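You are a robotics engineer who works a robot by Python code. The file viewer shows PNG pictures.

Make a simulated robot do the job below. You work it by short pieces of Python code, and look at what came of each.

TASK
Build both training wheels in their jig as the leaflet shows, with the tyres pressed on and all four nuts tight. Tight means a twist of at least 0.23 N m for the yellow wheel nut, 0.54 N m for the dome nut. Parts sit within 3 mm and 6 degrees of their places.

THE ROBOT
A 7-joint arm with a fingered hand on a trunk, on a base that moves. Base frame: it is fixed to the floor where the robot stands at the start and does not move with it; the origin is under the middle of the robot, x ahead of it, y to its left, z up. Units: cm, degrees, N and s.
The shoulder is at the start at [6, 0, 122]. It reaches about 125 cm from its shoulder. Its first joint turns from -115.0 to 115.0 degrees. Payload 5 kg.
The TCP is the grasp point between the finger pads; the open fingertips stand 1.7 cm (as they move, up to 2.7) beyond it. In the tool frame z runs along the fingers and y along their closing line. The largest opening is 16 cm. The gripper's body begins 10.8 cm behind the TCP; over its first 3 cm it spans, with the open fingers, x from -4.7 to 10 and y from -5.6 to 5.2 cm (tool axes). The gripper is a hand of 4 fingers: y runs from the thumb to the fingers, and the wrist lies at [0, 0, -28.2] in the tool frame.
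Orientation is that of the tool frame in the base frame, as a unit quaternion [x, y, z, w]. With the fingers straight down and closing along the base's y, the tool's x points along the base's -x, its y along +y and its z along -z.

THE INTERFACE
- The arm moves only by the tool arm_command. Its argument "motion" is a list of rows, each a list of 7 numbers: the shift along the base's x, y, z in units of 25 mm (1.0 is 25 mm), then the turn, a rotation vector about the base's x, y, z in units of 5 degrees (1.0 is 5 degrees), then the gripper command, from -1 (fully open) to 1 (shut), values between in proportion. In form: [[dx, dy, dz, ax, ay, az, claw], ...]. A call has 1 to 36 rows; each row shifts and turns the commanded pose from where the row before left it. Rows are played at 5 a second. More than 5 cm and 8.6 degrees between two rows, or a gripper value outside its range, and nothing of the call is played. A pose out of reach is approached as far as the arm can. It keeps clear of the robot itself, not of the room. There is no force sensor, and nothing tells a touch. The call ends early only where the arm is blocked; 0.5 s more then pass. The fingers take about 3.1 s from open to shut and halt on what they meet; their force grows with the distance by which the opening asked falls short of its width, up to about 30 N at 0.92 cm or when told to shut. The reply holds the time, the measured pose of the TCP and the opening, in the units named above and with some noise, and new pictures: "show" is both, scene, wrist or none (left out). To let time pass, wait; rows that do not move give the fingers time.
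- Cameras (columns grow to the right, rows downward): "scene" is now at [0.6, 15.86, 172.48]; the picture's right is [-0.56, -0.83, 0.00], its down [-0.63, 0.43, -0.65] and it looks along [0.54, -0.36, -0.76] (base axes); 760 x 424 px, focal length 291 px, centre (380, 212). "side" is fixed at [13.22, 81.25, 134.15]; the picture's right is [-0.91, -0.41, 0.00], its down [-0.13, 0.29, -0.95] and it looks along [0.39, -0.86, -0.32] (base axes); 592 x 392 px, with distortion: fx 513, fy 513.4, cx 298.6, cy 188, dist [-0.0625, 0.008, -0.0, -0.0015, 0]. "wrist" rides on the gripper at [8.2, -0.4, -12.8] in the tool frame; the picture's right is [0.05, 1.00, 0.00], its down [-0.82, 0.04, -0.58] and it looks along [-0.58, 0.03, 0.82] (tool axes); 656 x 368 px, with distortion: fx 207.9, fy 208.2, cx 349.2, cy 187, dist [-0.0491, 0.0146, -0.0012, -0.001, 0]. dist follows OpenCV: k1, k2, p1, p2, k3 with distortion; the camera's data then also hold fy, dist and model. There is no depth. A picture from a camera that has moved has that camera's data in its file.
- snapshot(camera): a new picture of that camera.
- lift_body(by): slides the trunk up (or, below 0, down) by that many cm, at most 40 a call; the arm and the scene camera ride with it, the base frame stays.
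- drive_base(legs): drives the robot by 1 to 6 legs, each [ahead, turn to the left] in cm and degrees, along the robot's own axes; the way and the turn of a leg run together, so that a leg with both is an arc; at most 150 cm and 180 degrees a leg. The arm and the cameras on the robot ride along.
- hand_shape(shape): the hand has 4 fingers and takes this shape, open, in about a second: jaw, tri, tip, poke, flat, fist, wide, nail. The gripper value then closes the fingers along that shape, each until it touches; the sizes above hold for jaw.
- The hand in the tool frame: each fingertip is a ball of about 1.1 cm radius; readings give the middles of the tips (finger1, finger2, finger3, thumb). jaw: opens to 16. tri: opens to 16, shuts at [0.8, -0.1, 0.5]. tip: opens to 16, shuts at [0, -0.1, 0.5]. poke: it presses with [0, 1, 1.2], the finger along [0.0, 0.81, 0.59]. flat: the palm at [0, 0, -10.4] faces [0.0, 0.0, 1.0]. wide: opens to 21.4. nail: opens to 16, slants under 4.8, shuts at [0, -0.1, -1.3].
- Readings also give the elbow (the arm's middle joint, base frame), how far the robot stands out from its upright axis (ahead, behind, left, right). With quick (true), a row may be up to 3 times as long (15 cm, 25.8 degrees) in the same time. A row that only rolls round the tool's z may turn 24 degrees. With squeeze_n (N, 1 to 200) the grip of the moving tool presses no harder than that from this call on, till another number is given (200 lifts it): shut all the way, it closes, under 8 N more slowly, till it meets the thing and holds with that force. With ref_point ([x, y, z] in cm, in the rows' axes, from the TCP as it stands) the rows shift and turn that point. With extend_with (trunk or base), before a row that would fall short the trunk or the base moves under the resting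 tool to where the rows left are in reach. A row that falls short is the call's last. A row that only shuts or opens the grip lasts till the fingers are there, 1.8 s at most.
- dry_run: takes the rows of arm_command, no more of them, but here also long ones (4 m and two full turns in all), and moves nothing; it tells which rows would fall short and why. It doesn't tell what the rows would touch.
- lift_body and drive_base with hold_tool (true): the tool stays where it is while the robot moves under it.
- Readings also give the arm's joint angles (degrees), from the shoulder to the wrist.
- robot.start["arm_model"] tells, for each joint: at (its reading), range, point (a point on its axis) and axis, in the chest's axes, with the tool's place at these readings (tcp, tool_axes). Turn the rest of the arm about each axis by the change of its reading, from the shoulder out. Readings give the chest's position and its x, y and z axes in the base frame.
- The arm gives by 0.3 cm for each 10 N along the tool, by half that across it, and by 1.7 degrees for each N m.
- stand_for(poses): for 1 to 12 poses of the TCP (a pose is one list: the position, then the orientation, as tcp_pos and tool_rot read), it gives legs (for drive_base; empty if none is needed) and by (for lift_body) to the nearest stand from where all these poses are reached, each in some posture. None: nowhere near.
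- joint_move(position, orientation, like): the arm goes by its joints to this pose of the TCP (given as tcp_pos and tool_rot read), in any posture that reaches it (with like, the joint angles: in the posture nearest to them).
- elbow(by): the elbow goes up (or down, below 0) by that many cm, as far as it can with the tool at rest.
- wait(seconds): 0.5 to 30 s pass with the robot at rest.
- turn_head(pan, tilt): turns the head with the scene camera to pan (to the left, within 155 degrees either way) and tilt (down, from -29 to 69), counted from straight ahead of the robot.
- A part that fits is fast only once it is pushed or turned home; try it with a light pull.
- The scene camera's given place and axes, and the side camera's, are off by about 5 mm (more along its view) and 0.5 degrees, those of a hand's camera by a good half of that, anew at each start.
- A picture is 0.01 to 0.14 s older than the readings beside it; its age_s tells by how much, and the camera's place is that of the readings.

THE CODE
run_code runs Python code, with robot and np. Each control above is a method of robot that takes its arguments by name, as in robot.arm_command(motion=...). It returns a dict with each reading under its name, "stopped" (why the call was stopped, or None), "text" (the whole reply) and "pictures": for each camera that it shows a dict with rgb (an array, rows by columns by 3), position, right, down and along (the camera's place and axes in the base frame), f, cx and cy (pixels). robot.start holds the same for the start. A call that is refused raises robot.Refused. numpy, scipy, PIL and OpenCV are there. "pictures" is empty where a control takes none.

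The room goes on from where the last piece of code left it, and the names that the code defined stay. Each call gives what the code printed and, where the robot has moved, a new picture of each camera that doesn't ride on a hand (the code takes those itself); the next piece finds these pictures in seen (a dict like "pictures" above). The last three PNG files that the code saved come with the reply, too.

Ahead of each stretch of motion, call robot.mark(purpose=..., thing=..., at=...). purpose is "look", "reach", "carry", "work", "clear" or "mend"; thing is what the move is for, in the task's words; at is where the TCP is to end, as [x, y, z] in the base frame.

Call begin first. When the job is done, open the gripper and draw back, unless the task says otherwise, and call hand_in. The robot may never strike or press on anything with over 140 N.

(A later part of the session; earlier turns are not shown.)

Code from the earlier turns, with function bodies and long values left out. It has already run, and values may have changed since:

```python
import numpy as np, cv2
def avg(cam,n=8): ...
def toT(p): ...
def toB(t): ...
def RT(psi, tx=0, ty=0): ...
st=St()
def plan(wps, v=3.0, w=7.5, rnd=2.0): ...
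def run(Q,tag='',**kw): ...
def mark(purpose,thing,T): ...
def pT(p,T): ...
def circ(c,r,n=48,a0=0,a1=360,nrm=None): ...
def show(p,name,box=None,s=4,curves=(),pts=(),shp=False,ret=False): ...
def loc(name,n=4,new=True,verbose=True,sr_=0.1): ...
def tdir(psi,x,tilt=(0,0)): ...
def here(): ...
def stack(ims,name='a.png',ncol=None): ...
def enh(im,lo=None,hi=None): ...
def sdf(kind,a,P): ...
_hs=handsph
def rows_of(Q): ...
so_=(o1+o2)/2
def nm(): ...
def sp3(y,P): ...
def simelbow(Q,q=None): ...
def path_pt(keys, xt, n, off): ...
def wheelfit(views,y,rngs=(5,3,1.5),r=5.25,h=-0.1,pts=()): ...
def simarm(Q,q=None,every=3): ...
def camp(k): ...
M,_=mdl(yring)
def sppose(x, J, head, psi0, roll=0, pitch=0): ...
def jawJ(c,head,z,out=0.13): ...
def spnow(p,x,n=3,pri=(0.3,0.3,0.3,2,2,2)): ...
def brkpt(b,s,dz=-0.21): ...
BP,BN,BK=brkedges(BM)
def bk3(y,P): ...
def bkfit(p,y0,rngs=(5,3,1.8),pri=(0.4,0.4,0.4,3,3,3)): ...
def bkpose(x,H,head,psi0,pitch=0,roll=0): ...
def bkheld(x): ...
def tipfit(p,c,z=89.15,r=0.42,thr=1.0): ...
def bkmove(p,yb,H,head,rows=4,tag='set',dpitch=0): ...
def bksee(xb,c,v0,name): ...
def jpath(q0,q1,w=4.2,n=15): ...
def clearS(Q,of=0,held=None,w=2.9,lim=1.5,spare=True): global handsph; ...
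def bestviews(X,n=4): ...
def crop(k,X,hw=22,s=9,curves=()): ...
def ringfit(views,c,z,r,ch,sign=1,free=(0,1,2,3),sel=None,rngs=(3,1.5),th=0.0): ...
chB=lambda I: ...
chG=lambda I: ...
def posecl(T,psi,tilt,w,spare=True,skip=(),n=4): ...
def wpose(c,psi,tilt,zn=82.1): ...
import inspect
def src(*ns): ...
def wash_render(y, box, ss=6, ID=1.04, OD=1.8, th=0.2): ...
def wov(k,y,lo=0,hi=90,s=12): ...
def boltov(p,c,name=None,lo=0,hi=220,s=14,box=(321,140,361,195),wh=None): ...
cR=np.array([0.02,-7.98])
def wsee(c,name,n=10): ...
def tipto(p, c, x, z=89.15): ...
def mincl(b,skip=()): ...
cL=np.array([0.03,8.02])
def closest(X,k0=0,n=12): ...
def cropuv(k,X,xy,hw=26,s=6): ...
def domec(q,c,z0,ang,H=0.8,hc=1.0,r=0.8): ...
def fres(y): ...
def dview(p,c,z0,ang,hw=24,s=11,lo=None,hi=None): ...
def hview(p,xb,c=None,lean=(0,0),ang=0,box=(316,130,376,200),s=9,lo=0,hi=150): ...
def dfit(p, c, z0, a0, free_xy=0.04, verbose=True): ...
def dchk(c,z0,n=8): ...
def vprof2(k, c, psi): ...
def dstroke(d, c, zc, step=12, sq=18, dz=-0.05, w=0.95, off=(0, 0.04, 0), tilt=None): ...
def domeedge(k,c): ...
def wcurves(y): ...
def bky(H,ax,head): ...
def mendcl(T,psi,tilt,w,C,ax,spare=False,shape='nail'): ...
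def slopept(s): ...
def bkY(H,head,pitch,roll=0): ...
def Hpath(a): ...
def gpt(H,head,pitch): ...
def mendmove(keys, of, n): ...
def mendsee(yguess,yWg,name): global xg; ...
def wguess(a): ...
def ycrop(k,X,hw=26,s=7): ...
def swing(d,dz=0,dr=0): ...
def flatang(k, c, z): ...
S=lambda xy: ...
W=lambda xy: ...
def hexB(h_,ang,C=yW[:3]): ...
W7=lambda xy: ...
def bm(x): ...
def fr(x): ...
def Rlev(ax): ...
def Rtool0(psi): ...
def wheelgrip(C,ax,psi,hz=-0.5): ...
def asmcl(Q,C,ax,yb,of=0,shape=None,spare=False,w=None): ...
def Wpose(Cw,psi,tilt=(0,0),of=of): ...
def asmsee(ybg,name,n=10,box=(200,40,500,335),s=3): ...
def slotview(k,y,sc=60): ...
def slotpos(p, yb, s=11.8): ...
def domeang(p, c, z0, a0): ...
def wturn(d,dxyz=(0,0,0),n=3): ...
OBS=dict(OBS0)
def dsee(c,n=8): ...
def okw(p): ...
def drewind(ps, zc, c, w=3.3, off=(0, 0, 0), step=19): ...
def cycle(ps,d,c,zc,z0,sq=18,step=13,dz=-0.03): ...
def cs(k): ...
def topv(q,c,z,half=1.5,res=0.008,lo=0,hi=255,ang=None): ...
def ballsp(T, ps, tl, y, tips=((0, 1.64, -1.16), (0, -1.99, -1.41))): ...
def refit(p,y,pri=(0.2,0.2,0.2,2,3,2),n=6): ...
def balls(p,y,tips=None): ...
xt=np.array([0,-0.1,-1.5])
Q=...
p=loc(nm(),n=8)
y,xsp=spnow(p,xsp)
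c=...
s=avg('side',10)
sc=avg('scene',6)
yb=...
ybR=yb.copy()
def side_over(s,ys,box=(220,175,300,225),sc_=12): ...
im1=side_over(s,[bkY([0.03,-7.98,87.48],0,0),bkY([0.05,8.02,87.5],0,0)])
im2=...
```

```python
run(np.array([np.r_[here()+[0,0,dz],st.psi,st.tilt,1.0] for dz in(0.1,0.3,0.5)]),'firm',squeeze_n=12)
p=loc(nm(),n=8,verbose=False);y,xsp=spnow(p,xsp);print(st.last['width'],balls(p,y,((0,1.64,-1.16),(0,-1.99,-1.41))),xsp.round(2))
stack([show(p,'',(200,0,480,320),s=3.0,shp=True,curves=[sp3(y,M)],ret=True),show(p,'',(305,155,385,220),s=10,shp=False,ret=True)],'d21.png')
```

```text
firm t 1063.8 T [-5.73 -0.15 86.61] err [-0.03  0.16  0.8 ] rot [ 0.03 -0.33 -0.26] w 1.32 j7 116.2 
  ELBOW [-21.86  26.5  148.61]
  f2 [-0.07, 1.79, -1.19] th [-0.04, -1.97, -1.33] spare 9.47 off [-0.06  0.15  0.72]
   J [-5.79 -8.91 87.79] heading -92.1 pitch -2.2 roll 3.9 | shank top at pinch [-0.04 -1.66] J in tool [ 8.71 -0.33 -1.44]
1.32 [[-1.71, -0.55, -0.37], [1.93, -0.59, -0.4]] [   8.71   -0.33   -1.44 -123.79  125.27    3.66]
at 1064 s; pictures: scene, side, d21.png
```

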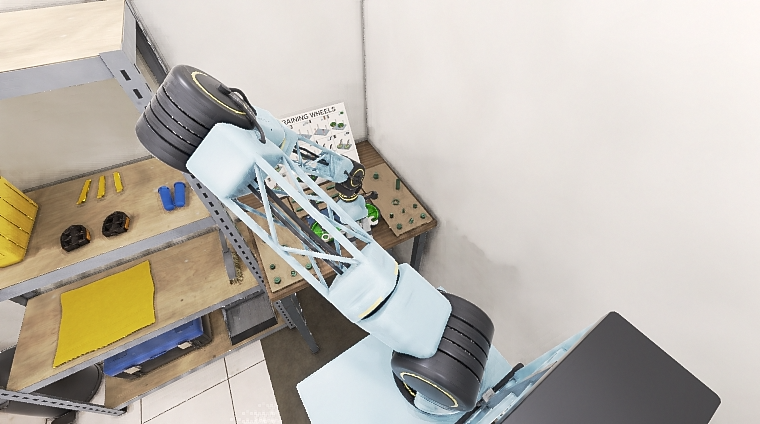

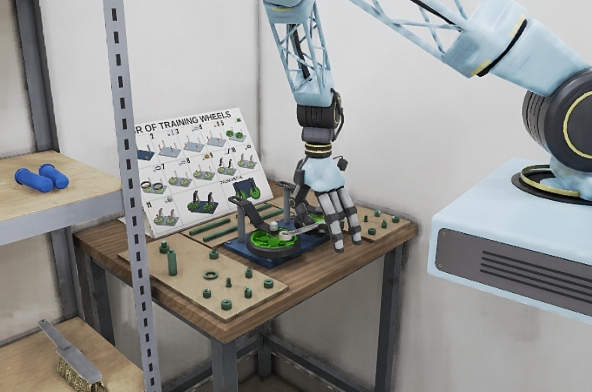

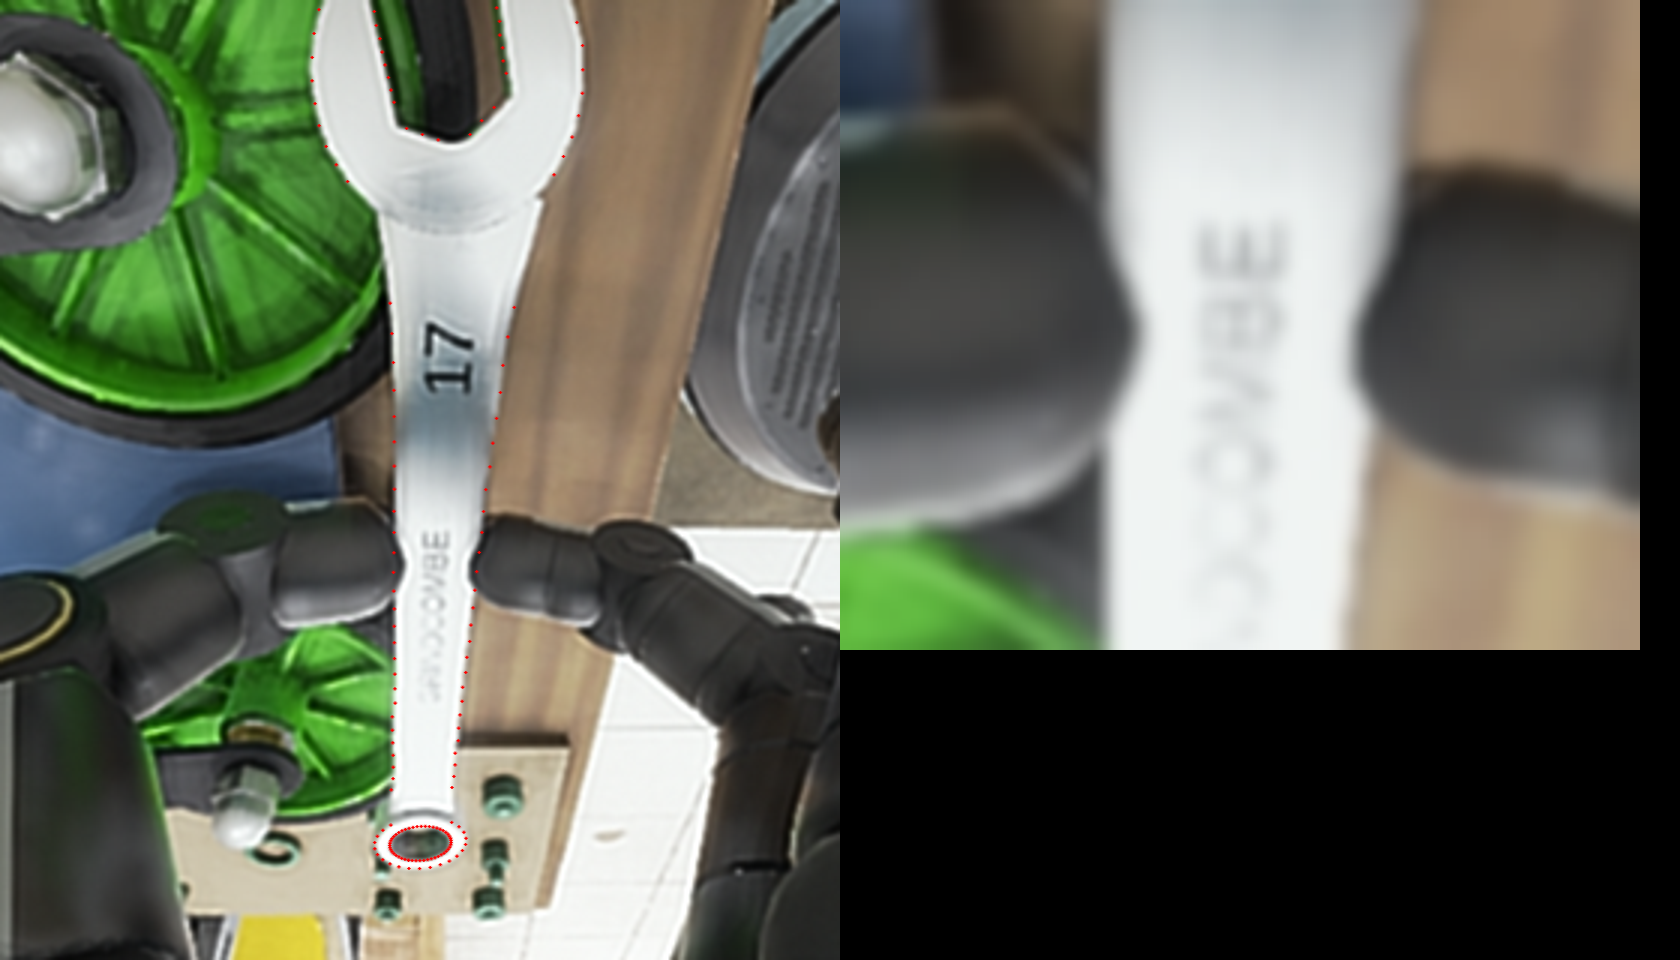

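```python
hsD=np.array([[x_,-0.1,-1.35,0.55] for x_ in np.arange(-9,7.6,1.0)]+[[x_,s_-0.1,-1.35,0.35] for x_ in np.arange(-9,7.6,1.5) for s_ in(-0.6,0.6)]+[[8.7+1.6*np.cos(a),-0.2+1.6*np.sin(a),-1.1,0.4] for a in np.radians(np.arange(0,360,40))]+[[-9.9+0.8*np.cos(a),0,-1.7+0.0*a,0.65] for a in(0,3.14)]+[[-9.9,s_,-1.7,0.65] for s_ in(-0.8,0.8)])
OBS['brkLj']=('brk',np.array([0.0,8.02,4.0,87.6,4.46,8.64,14.17,4.8,1.5]));OBS['brkRj']=('brk',np.array([0.0,-7.98,4.0,87.6,4.46,8.64,14.17,4.8,1.5]))
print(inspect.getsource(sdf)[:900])
of=st.off.copy()
T,ps,tl=sppose(xsp,[11.3,13.6,92.65],0,-181);print(T,ps,tl)
Q=plan([(here()+[-0.3,1.5,6.5],-262,None,None),(T-of+[-3.5,-1.0,2.3],-205,None,tl),(T-of+[0,0.3,1.2],ps,None,tl),(T-of,None,None,None)],v=2.3,w=7,rnd=2);Q[:,6]=1
print(len(Q));b=clearS(Q,of,held=hsD,w=1.5,lim=2.0);simarm(Q,every=4);print(robot.dry_run(motion=rows_of(Q))['text'])
```

```text
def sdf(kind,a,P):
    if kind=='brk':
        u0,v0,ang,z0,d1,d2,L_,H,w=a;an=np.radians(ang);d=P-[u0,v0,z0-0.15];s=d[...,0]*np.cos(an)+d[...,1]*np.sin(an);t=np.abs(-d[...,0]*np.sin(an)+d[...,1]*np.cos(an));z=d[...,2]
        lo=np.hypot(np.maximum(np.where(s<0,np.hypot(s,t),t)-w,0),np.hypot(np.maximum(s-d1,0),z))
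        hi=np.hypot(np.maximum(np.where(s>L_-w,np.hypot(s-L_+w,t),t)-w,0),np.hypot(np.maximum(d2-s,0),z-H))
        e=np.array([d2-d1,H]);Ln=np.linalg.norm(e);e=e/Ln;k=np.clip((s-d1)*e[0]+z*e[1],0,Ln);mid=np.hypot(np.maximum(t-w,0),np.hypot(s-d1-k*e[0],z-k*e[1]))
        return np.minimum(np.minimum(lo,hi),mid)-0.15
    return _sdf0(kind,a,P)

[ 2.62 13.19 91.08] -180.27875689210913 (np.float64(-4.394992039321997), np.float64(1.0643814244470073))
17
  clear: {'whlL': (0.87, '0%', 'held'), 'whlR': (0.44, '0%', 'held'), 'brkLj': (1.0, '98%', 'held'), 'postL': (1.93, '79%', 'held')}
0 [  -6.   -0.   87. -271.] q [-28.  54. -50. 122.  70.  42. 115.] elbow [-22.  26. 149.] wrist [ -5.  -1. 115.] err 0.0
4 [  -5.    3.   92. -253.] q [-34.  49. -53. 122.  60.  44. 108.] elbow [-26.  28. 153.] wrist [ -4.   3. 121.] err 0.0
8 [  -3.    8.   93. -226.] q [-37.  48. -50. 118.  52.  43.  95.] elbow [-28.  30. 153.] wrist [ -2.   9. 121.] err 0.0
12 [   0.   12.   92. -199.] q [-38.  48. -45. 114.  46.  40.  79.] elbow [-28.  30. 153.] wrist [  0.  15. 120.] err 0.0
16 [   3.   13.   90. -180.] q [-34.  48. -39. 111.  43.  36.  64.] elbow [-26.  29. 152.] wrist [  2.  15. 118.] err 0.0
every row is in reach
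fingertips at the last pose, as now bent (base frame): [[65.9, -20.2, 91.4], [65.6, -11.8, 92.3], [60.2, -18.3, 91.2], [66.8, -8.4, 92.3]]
at 1064 s; pictures: scene, side
```

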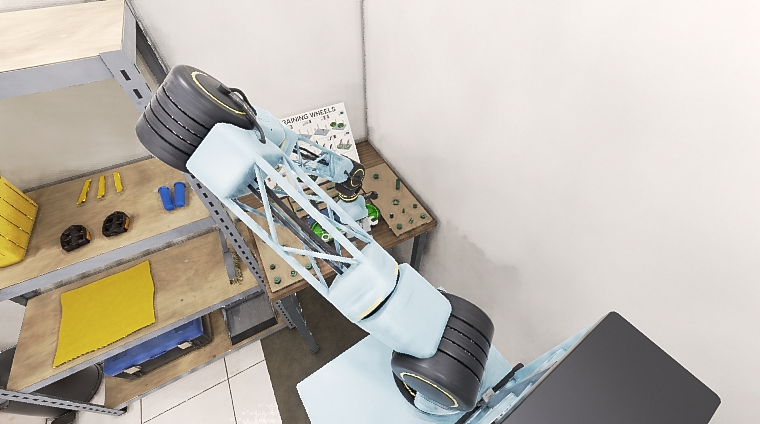

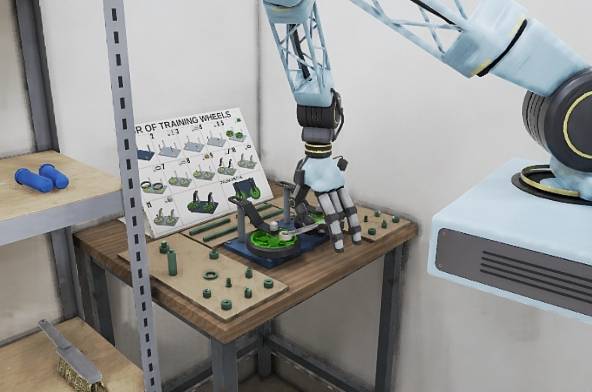

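```python
Q=plan([(here()+[-0.3,1.5,6.5],-262,None,None),(T-of+[-3.5,-1.0,2.3],-205,None,tl),(T-of+[0,0.3,1.2],ps,None,tl),(T-of,None,None,None)],v=2.0,w=6,rnd=2);Q[:,6]=1
mark('mend','left bracket',T);run(Q,'to bracket')
p=loc(nm(),n=8);y,xsp=spnow(p,xsp);print(st.last['width'],balls(p,y,((0,1.64,-1.16),(0,-1.99,-1.41))))
def bfit(p,y0,n=3,rngs=(8,5,3,1.8)):
    import io,contextlib
    for i in range(n):
        with contextlib.redirect_stdout(io.StringIO()): y0=bkfit(p,y0,rngs=rngs,pri=(0.3,0.3,0.2,3,3,3))
    return bkfit(p,y0)
ybL=bfit(p,bkY([-0.2,8.1,87.6],4,4))
show(dict(p,rgb=enh(p['rgb'],0,200)),'d26.png',(250,0,560,260),s=4,shp=True,curves=[sp3(y,M),bk3(ybL,BP),circ([11.19,8,92.1],0.4,12)[0]])
```

```text
to bracket t 1068.5 T [ 2.65 13.26 91.03] err [-0.02  0.21  0.67] rot [ 0.04 -0.01 -0.09] w 1.32 j7 63.5 
  ELBOW [-26.78  29.06 152.31]
 loc w452 n 145 med 0.12 dv [-0.1   0.01  0.05  0.08 -0.01 -0.06] sd [0.03 0.02 0.01] tool [ 2.57 13.08 90.92] off [-0.1   0.03  0.56] roff [-0.07  0.06 -0.21]
  f2 [-0.07, 1.79, -1.19] th [-0.04, -1.97, -1.33] spare 9.47 off [-0.1   0.03  0.56]
   J [11.25 13.45 92.32] heading -0.2 pitch -0.7 roll -3.5 | shank top at pinch [-0.04 -1.61] J in tool [ 8.71 -0.34 -1.27]
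1.32 [[-1.69, -0.56, -0.42], [1.94, -0.6, -0.23]]
   hole [-0.17  8.13 87.67] heading 3.3 pitch 3.9 roll -3.7 slot [10.68  9.02 92.46] grip in tool [3.34 4.35 1.77] n 34
at 1068 s; pictures: scene, side, d26.png
```

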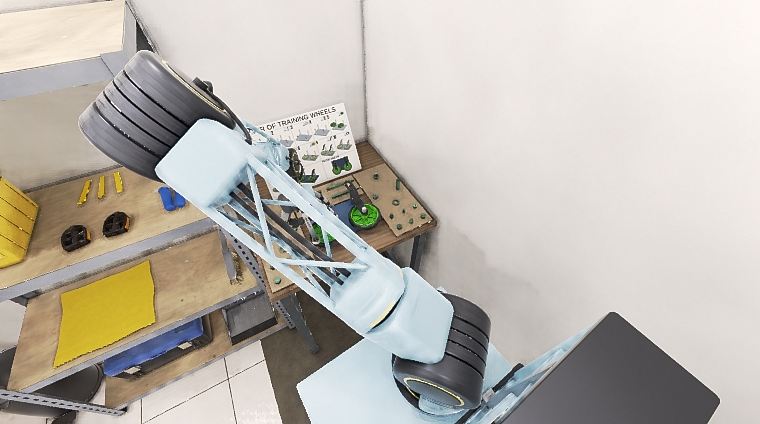

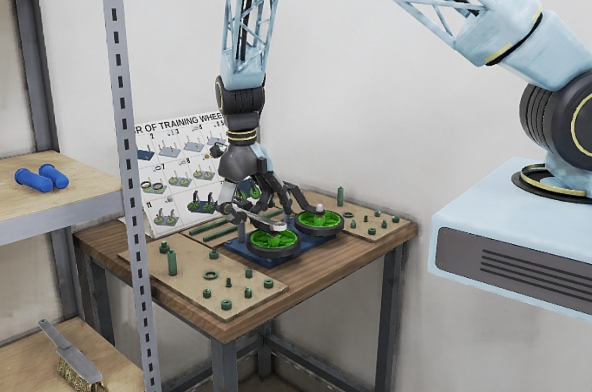

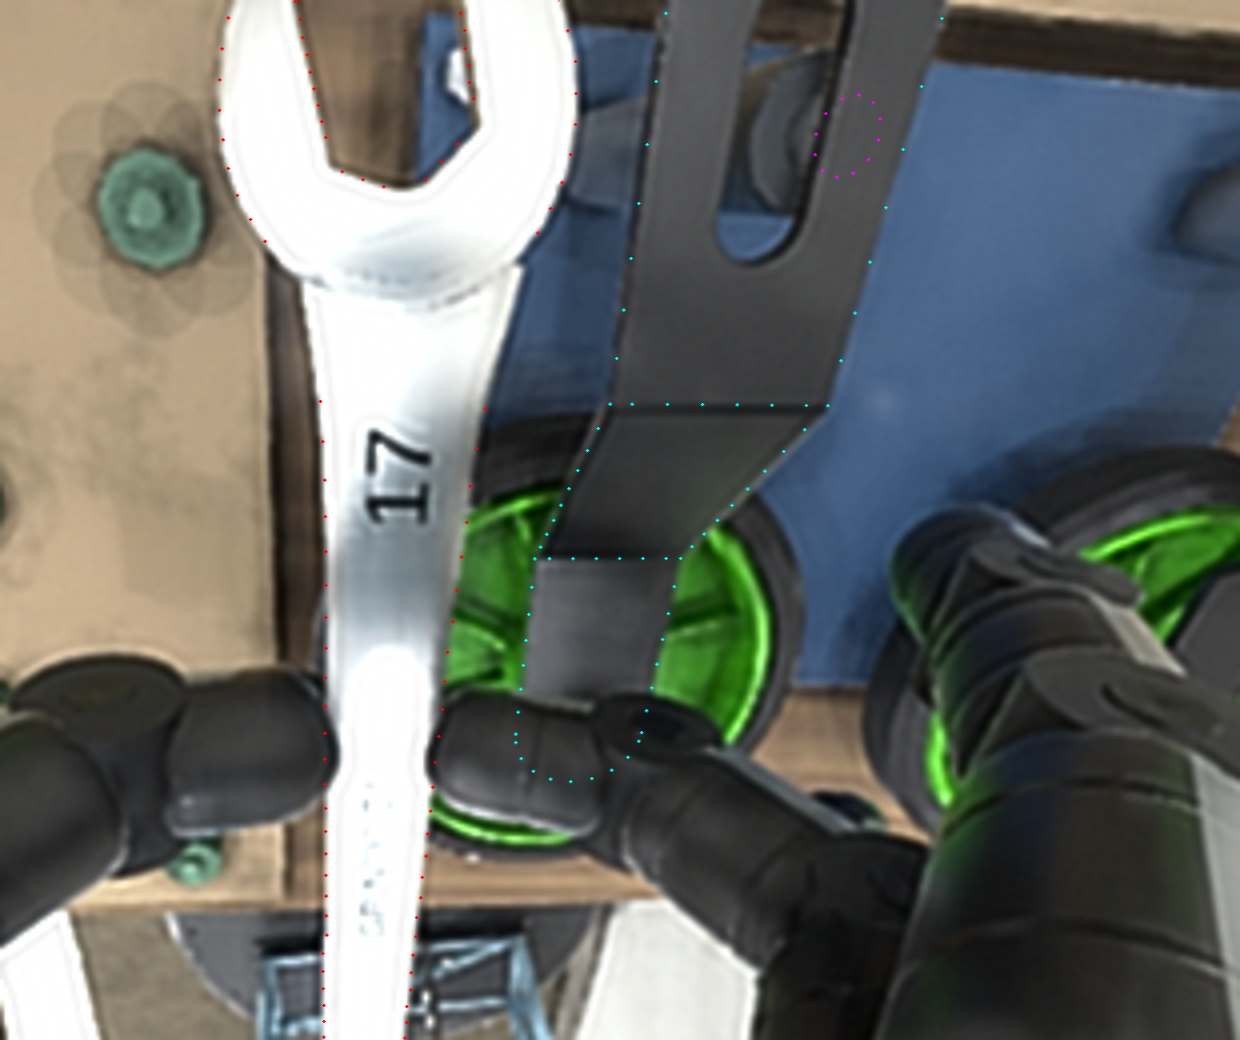

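```python
T0=here()
run(np.array([np.r_[T0+[0,-dv,dz],st.psi,st.tilt,1.0] for dv,dz in((0.25,0.15),(0.6,0.28),(0.85,0.28),(1.05,0.28),(1.25,0.28),(1.45,0.28),(1.6,0.28))]),'nudge')
p=loc(nm(),n=8,verbose=False);y,xsp=spnow(p,xsp);print(st.last['width'],balls(p,y,((0,1.64,-1.16),(0,-1.99,-1.41))))
ybL=bfit(p,bkY([-0.2,8.1,87.6],1.5,4,-1))
show(dict(p,rgb=enh(p['rgb'],0,230)),'d26.png',(250,0,560,260),s=4,shp=True,curves=[sp3(y,M),bk3(ybL,BP),circ([11.19,8,92.1],0.4,12)[0]])
```

```text
nudge t 1070.2 T [ 2.57 11.67 91.33] err [-0.1   0.23  0.69] rot [ 0.04 -0.01 -0.09] w 1.32 j7 62.2 
  ELBOW [-26.47  28.   152.91]
  f2 [-0.07, 1.79, -1.19] th [-0.04, -1.97, -1.33] spare 9.47 off [-0.15  0.1   0.64]
   J [11.21 12.12 92.87] heading 1.1 pitch 0.2 roll -3.5 | shank top at pinch [-0.05 -1.66] J in tool [ 8.71 -0.5  -1.47]
1.32 [[-1.69, -0.51, -0.48], [1.94, -0.62, -0.28]]
   hole [-0.3   7.97 87.31] heading 1.8 pitch 3.2 roll 0.5 slot [10.65  8.27 91.96] grip in tool [3.26 3.21 2.48] n 41
at 1070 s; pictures: scene, side, d26.png
```

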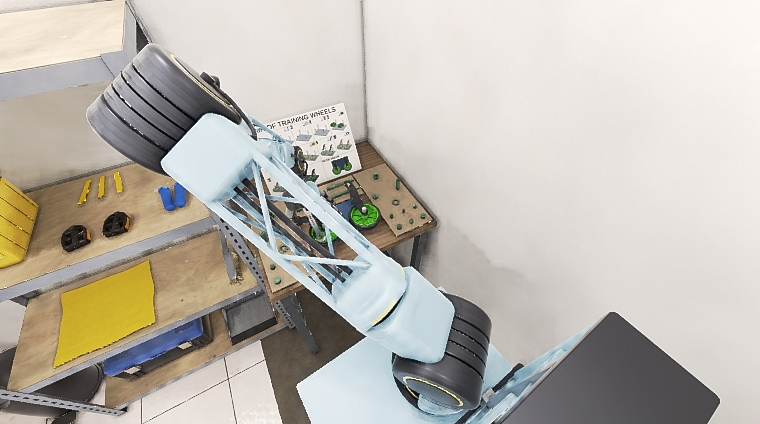

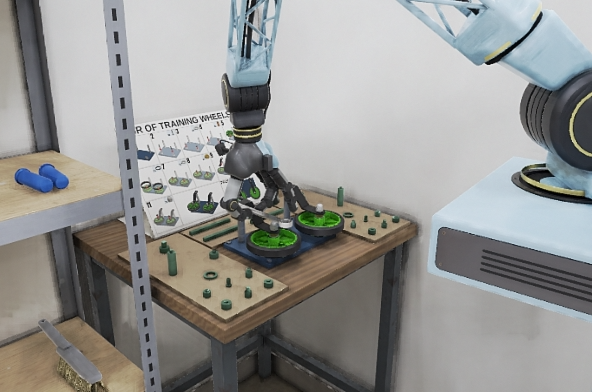

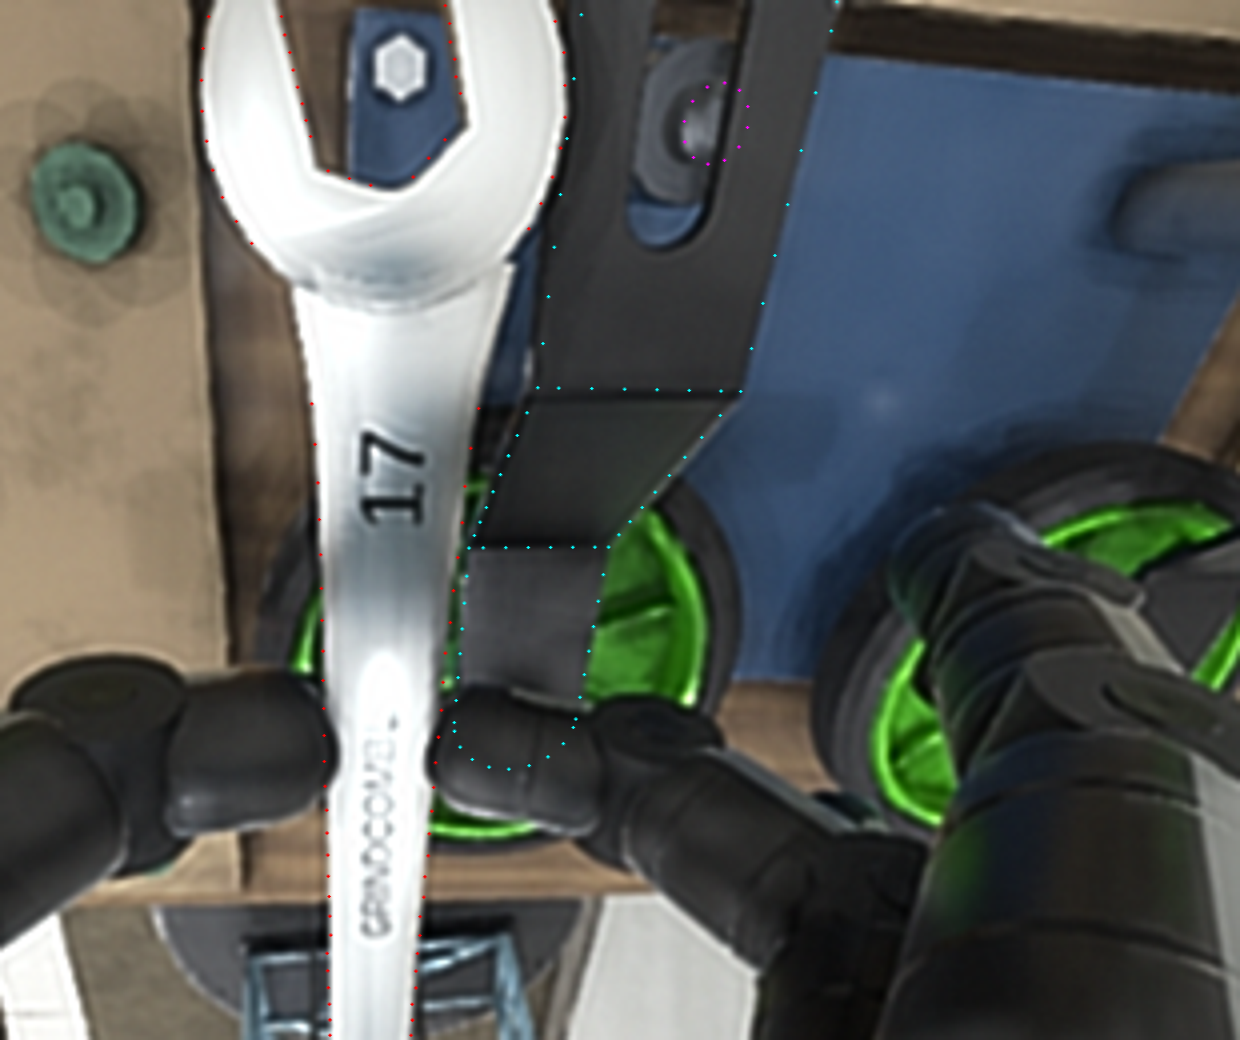

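```python
T0=here()
run(np.array([np.r_[T0+[0,-dv,dz],st.psi,st.tilt,1.0] for dv,dz in((0.12,-0.05),(0.25,-0.1),(0.37,-0.12),(0.47,-0.12))]),'nudge')
p=loc(nm(),n=8,verbose=False);y,xsp=spnow(p,xsp);print(st.last['width'],balls(p,y,((0,1.64,-1.16),(0,-1.99,-1.41))))
ybL=bfit(p,bkY([-0.05,8.0,87.5],0.5,1,0))
show(dict(p,rgb=enh(p['rgb'],0,230)),'d26.png',(250,0,560,260),s=4,shp=True,curves=[sp3(y,M),bk3(ybL,BP),circ([11.19,8,92.1],0.4,12)[0]])
```

```text
nudge t 1071.5 T [ 2.56 11.15 91.14] err [-0.12  0.17  0.62] rot [ 0.04 -0.01 -0.09] w 1.32 j7 61.7 
  ELBOW [-26.39  27.84 152.78]
  f2 [-0.07, 1.79, -1.19] th [-0.04, -1.97, -1.33] spare 9.47 off [-0.22  0.09  0.59]
   J [11.15 11.49 92.52] heading 0.1 pitch -1.0 roll -2.4 | shank top at pinch [-0.05 -1.66] J in tool [ 8.72 -0.37 -1.28]
1.32 [[-1.7, -0.54, -0.44], [1.93, -0.59, -0.32]]
   hole [ 0.18  8.11 87.9 ] heading 0.9 pitch 1.6 roll 0.2 slot [11.25  8.26 92.25] grip in tool [3.87 2.72 1.86] n 35
at 1071 s; pictures: scene, side, d26.png
```

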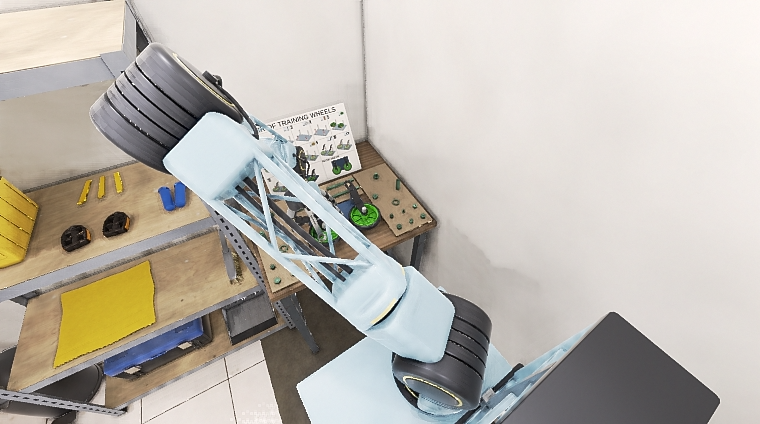

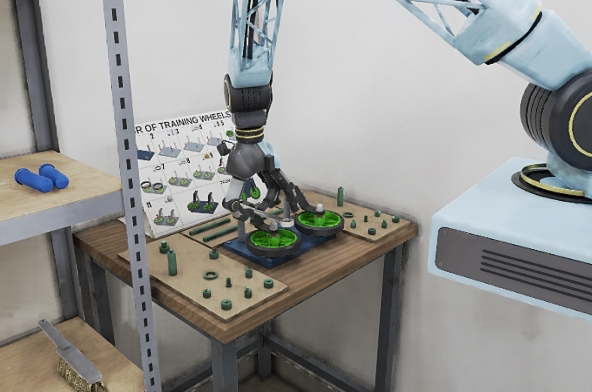

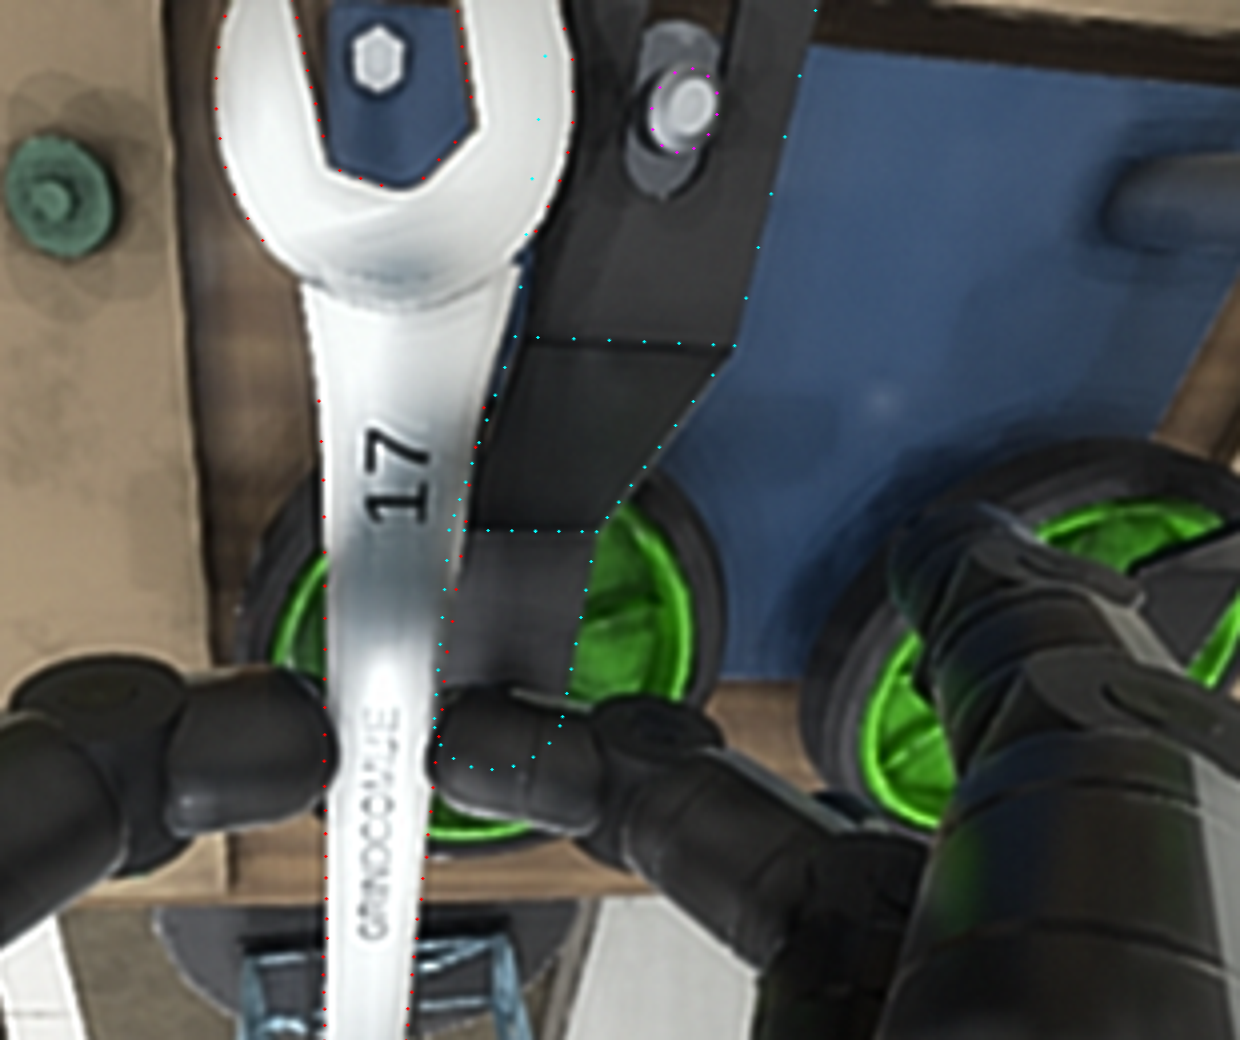

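```python
OBS['brkLj']=('brk',np.array([0.05,8.02,0,87.5,4.46,8.64,14.17,4.04,1.5]))
of=st.off.copy();dJ=np.array([11.3,-2.9,92.65])-y[:3];T0=here()
Q=plan([(T0+[0,0.1,2.6],None,None,None),(T0+dJ+[0,0.3,2.4],None,None,None),(T0+dJ,None,None,None)],v=2.0,w=6,rnd=1.3);Q[:,6]=1
b=clearS(Q,of,held=hsD,w=1.5,lim=2.0);print(len(Q),simelbow(Q))
if mincl(b,('brkLj',))>0.5 and b.get('brkLj',(9,))[0]>0.1:
    mark('mend','right bracket',T0+dJ+of);run(Q,'to bracket')
    p=loc(nm(),n=8);y,xsp=spnow(p,xsp);print(st.last['width'],balls(p,y,((0,1.64,-1.16),(0,-1.99,-1.41))))
    ybR=bfit(p,bkY([-0.15,-7.95,87.6],3.5,4,-2))
    show(dict(p,rgb=enh(p['rgb'],0,230)),'d26.png',(150,0,560,260),s=3.5,shp=True,curves=[sp3(y,M),bk3(ybR,BP),circ([11.19,-8,92.1],0.4,12)[0]])
```

```text
clear: {'postL': (0.39, '0%', 'held'), 'brkLj': (-0.03, '0%', 'held'), 'domeL': (1.86, '0%', [0.0, 2.0, -1.0]), 'brkRj': (0.53, '97%', 'held')}
12 (array([27.6, 27.6, 26.8, 25.8, 24.7, 23.6, 22.6, 21.5, 20.4, 19.3, 19. , 18.8]), array([-18.,  48., -39., 111.,  44.,  35.,  48.]))
at 1071 s; pictures: none, as the robot has not moved
```

```python
mark('mend','right bracket',T0+dJ+of);run(Q,'to bracket')
p=loc(nm(),n=8);y,xsp=spnow(p,xsp);print(st.last['width'],balls(p,y,((0,1.64,-1.16),(0,-1.99,-1.41))))
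ybR=bfit(p,bkY([-0.15,-7.95,87.6],3.5,4,-2))
show(dict(p,rgb=enh(p['rgb'],0,230)),'d26.png',(150,0,560,260),s=3.5,shp=True,curves=[sp3(y,M),bk3(ybR,BP),circ([11.19,-8,92.1],0.4,12)[0]])
```

```text
to bracket t 1074.3 T [ 2.73 -3.24 91.13] err [-0.1   0.17  0.47] rot [ 0.04 -0.    0.02] w 1.32 j7 48.5 
 loc w455 n 77 med 0.10 dv [-0.07  0.03  0.07  0.1   0.11  0.09] sd [0.03 0.03 0.01] tool [ 2.78 -3.4  91.23] off [-0.04  0.02  0.57] roff [-0.06  0.09  0.01]
  f2 [-0.07, 1.79, -1.19] th [-0.04, -1.97, -1.33] spare 9.47 off [-0.04  0.02  0.57]
   J [11.51 -2.97 92.71] heading 0.2 pitch -0.6 roll -0.6 | shank top at pinch [-0.04 -1.67] J in tool [ 8.75 -0.36 -1.37]
1.32 [[-1.71, -0.51, -0.4], [1.93, -0.56, -0.39]]
   hole [-0.07 -7.9  87.77] heading 3.4 pitch 4.3 roll -1.1 slot [10.76 -7.17 92.64] grip in tool [3.2  3.96 1.89] n 34
at 1074 s; pictures: scene, side, d26.png
```

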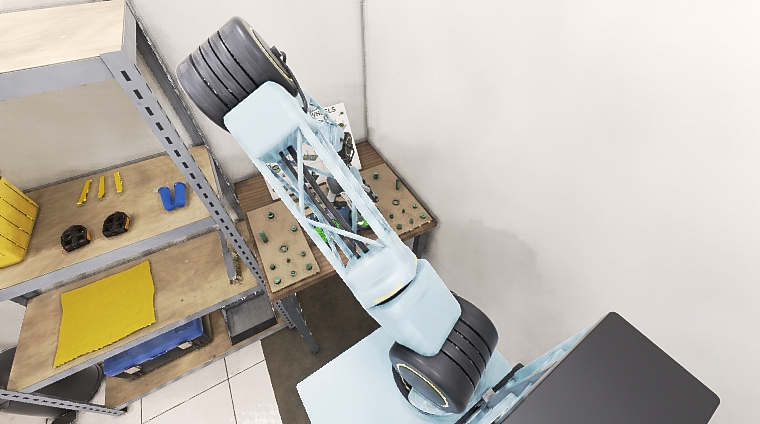

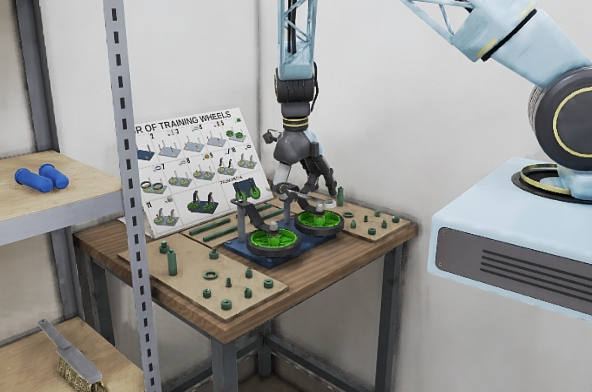

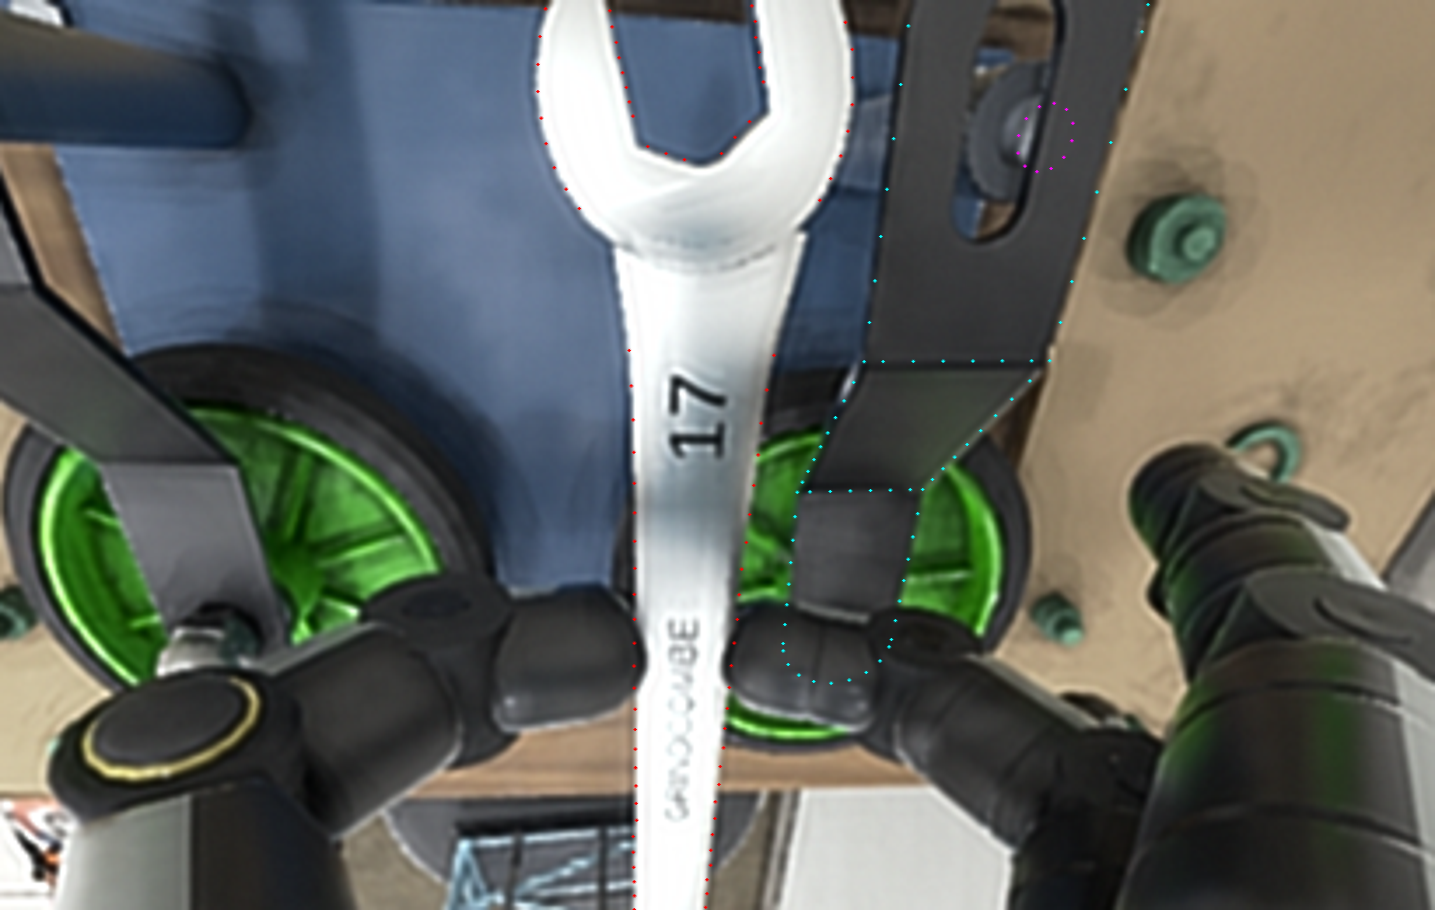

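```python
T0=here()
run(np.array([np.r_[T0+[0,-dv,dz],st.psi,st.tilt,1.0] for dv,dz in((0.25,0),(0.55,0),(0.78,0),(0.98,0),(1.16,-0.03),(1.33,-0.08),(1.48,-0.1),(1.6,-0.1))]),'nudge')
p=loc(nm(),n=8,verbose=False);y,xsp=spnow(p,xsp);print(st.last['width'],balls(p,y,((0,1.64,-1.16),(0,-1.99,-1.41))))
s=avg('side',8)
stack([show(dict(p,rgb=enh(p['rgb'],0,230)),'',(250,0,500,260),s=3.5,shp=True,ret=True,curves=[sp3(y,M),bk3(bkY([0.03,-7.98,87.48],0,0),BP),circ([11.19,-8,92.1],0.4,12)[0]]),side_over(s,[bkY([0.03,-7.98,87.48],0,0),bkY([0.05,8.02,87.5],0,0)],box=(220,170,330,260),sc_=9)],'d26.png')
```

```text
nudge t 1076.1 T [ 2.67 -4.77 91.12] err [-0.16  0.25  0.56] rot [ 0.04 -0.    0.02] w 1.32 j7 47.1 
  f2 [-0.07, 1.79, -1.19] th [-0.04, -1.97, -1.33] spare 9.47 off [-0.09  0.06  0.58]
   J [11.44 -4.49 92.53] heading 0.4 pitch -1.1 roll -1.0 | shank top at pinch [-0.04 -1.66] J in tool [ 8.73 -0.41 -1.29]
1.32 [[-1.71, -0.52, -0.4], [1.93, -0.59, -0.37]]
at 1076 s; pictures: scene, side, d26.png
```

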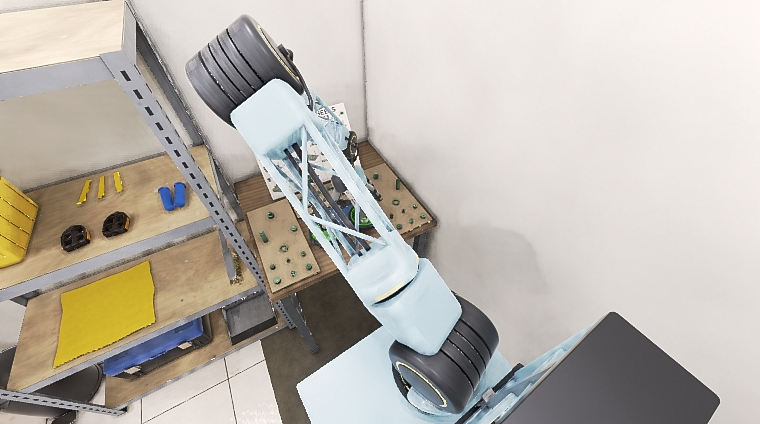

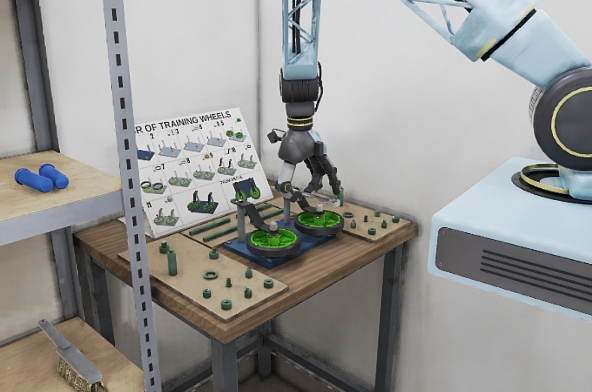

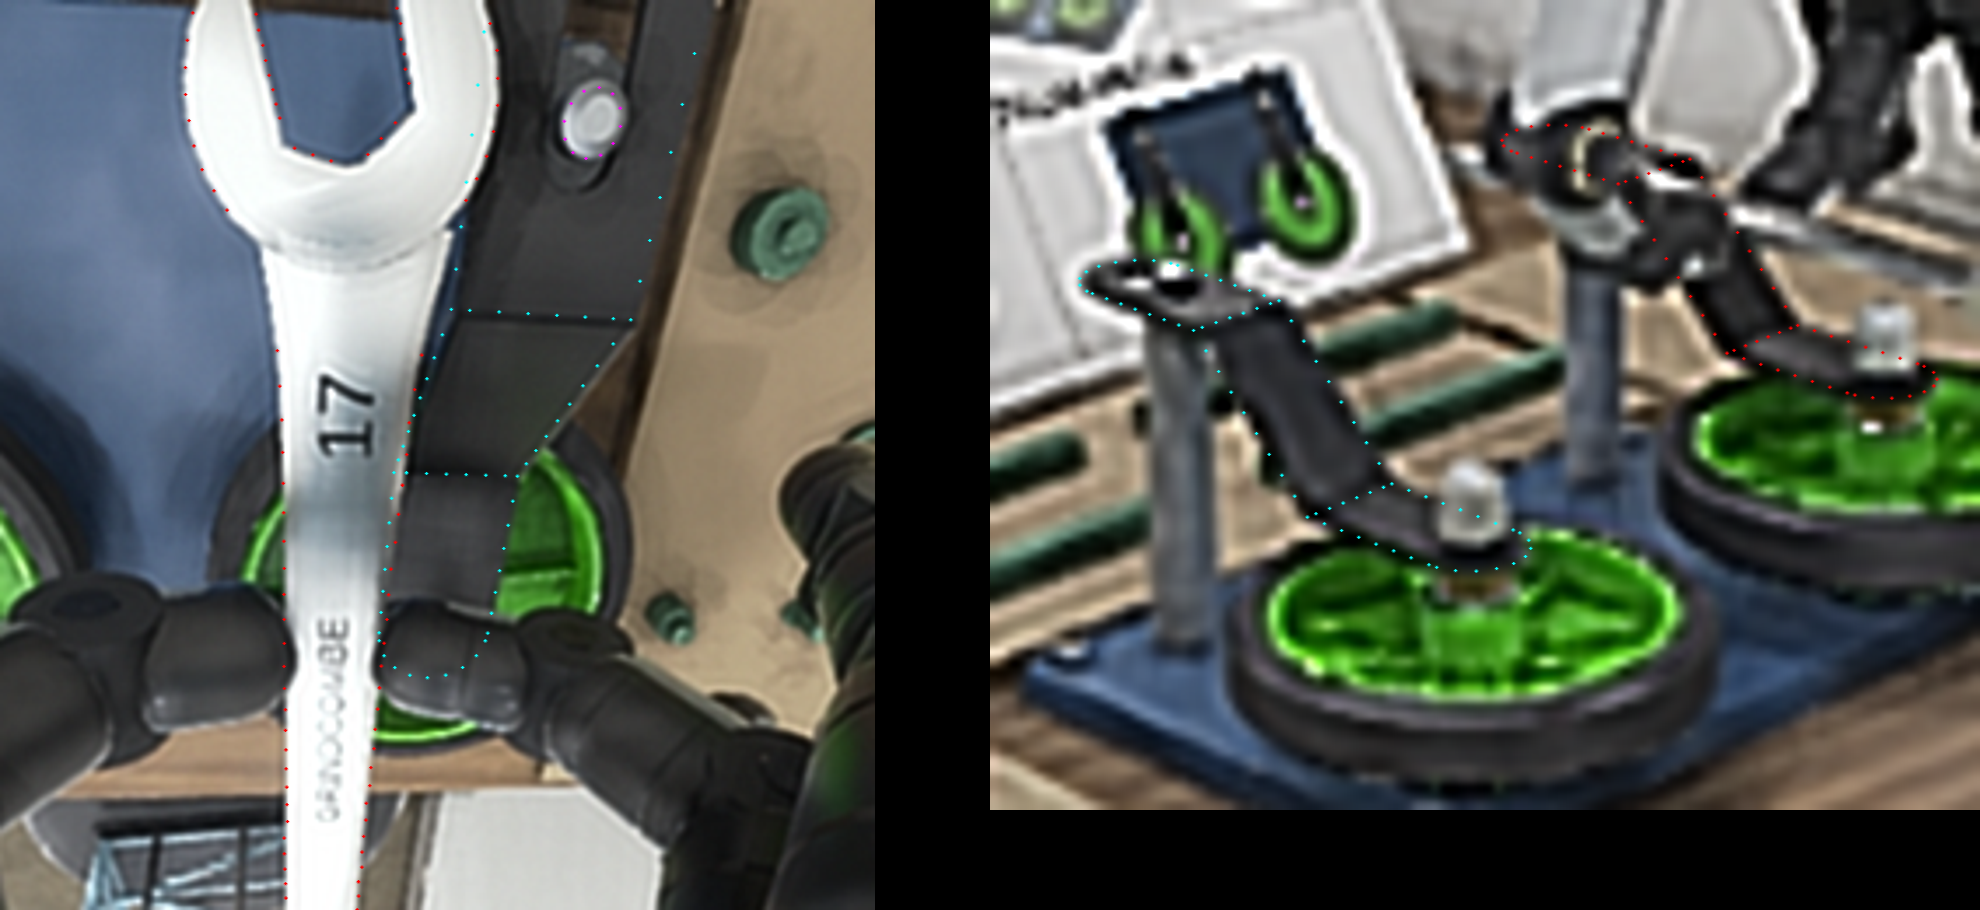

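```python
OBS['brkRj']=('brk',np.array([0.03,-7.98,0,87.48,4.46,8.64,14.17,4.04,1.5]))
of=st.off.copy()
xm=xsp.copy();xm[2]=-1.35
T,ps,tl=sppose(xm,jawJ(cR,68,91.0,out=0.15),68,-113,roll=0);print(T,ps,tl)
T2,ps2,tl2=sppose(xm,jawJ(cR,68,88.5,out=0.15),68,-113,roll=0)
tl=np.array([-4.2,tl[1]]);T=jawJ(cR,68,91.0,out=0.15)-tdir(ps,xm[:3],tl)
Q=plan([(here()+[-0.6,0.1,2.2],None,None,None),([-4,-9,93.2],-155,None,tl),(T-of+[0,0,1.2],ps,None,tl),(T-of,None,None,None)],v=2.0,w=6,rnd=1.8);Q[:,6]=1
def clr(Q,of,held=None,w=1.5,lim=1.5):
    P0=st.P.copy();st.P=toB(here()+of)
    try: return clearS(Q,of,held=hsD if held is None else held,w=w,lim=lim)
    finally: st.P=P0
b=clr(Q,of,lim=2.0);simarm(Q,every=4)
for az in(248,220,190,160,130,115,105,100):
    p_=ps+az-248;Tq=np.r_[cR,88.5]-tdir(p_,xm[:3],tl);S=np.vstack([_hs(1.5,'nail',True),hsD]);P=toT(toB(Tq)+RT(p_,*tl).apply(S[:,:3]))
    d={k:round(float((sdf(kd,a,P)-S[:,3]).min()),2) for k,(kd,a) in OBS.items() if k not in('domeR','boltR','ynutR','hubR')};print(az,sorted(d.items(),key=lambda a:a[1])[:4])
```

```text
[ -2.9  -16.32  89.36] -112.76332190013655 (np.float64(-3.402290545881179), np.float64(2.0785495586657032))
  clear: {'postR': (0.54, '0%', 'held'), 'brkRj': (0.6, '0%', 'held'), 'domeR': (0.57, '97%', 'held'), 'boltR': (1.35, '97%', 'held')}
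0 [   3.   -5.   91. -180.] q [-17.  47. -39. 111.  43.  35.  47.] elbow [-22.  18. 153.] wrist [  2.  -3. 119.] err 0.0
4 [  -2.   -8.   93. -162.] q [-10.  40. -33. 119.  40.  28.  26.] elbow [-25.  12. 158.] wrist [ -4.  -6. 121.] err 0.0
8 [  -4.  -12.   92. -139.] q [  3.  38. -24. 120.  35.  24.   1.] elbow [-25.   5. 159.] wrist [ -6. -11. 120.] err 0.0
12 [  -3.  -16.   90. -116.] q [ 15.  39. -15. 117.  29.  23. -21.] elbow [-25.  -1. 158.] wrist [ -5. -16. 118.] err 0.0
14 [  -3.  -16.   89. -113.] q [ 17.  41. -13. 116.  29.  22. -25.] elbow [-24.  -3. 157.] wrist [ -5. -17. 117.] err 0.0
248 [('brkRj', 0.25), ('whlR', 1.88), ('brkPinR', 3.83), ('brkLoPedR', 4.33)]
220 [('brkRj', 0.25), ('whlR', 1.88), ('slvR', 3.2), ('sockR', 4.63)]
190 [('brkRj', 0.25), ('whlR', 1.88), ('pegDRp', 3.17), ('pegIRp', 3.41)]
160 [('brkRj', 0.25), ('whlR', 1.88), ('whlL', 4.09), ('pegIRp', 4.26)]
130 [('brkRj', 0.25), ('whlL', 1.25), ('whlR', 1.88), ('domeL', 3.52)]
115 [('brkRj', 0.25), ('whlL', 1.18), ('whlR', 1.88), ('brkLj', 3.37)]
105 [('brkRj', 0.25), ('whlL', 1.21), ('brkLj', 1.83), ('whlR', 1.88)]
100 [('brkRj', 0.25), ('brkLj', 0.52), ('domeL', 1.02), ('ynutL', 1.05)]
at 1076 s; pictures: none, as the robot has not moved
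```

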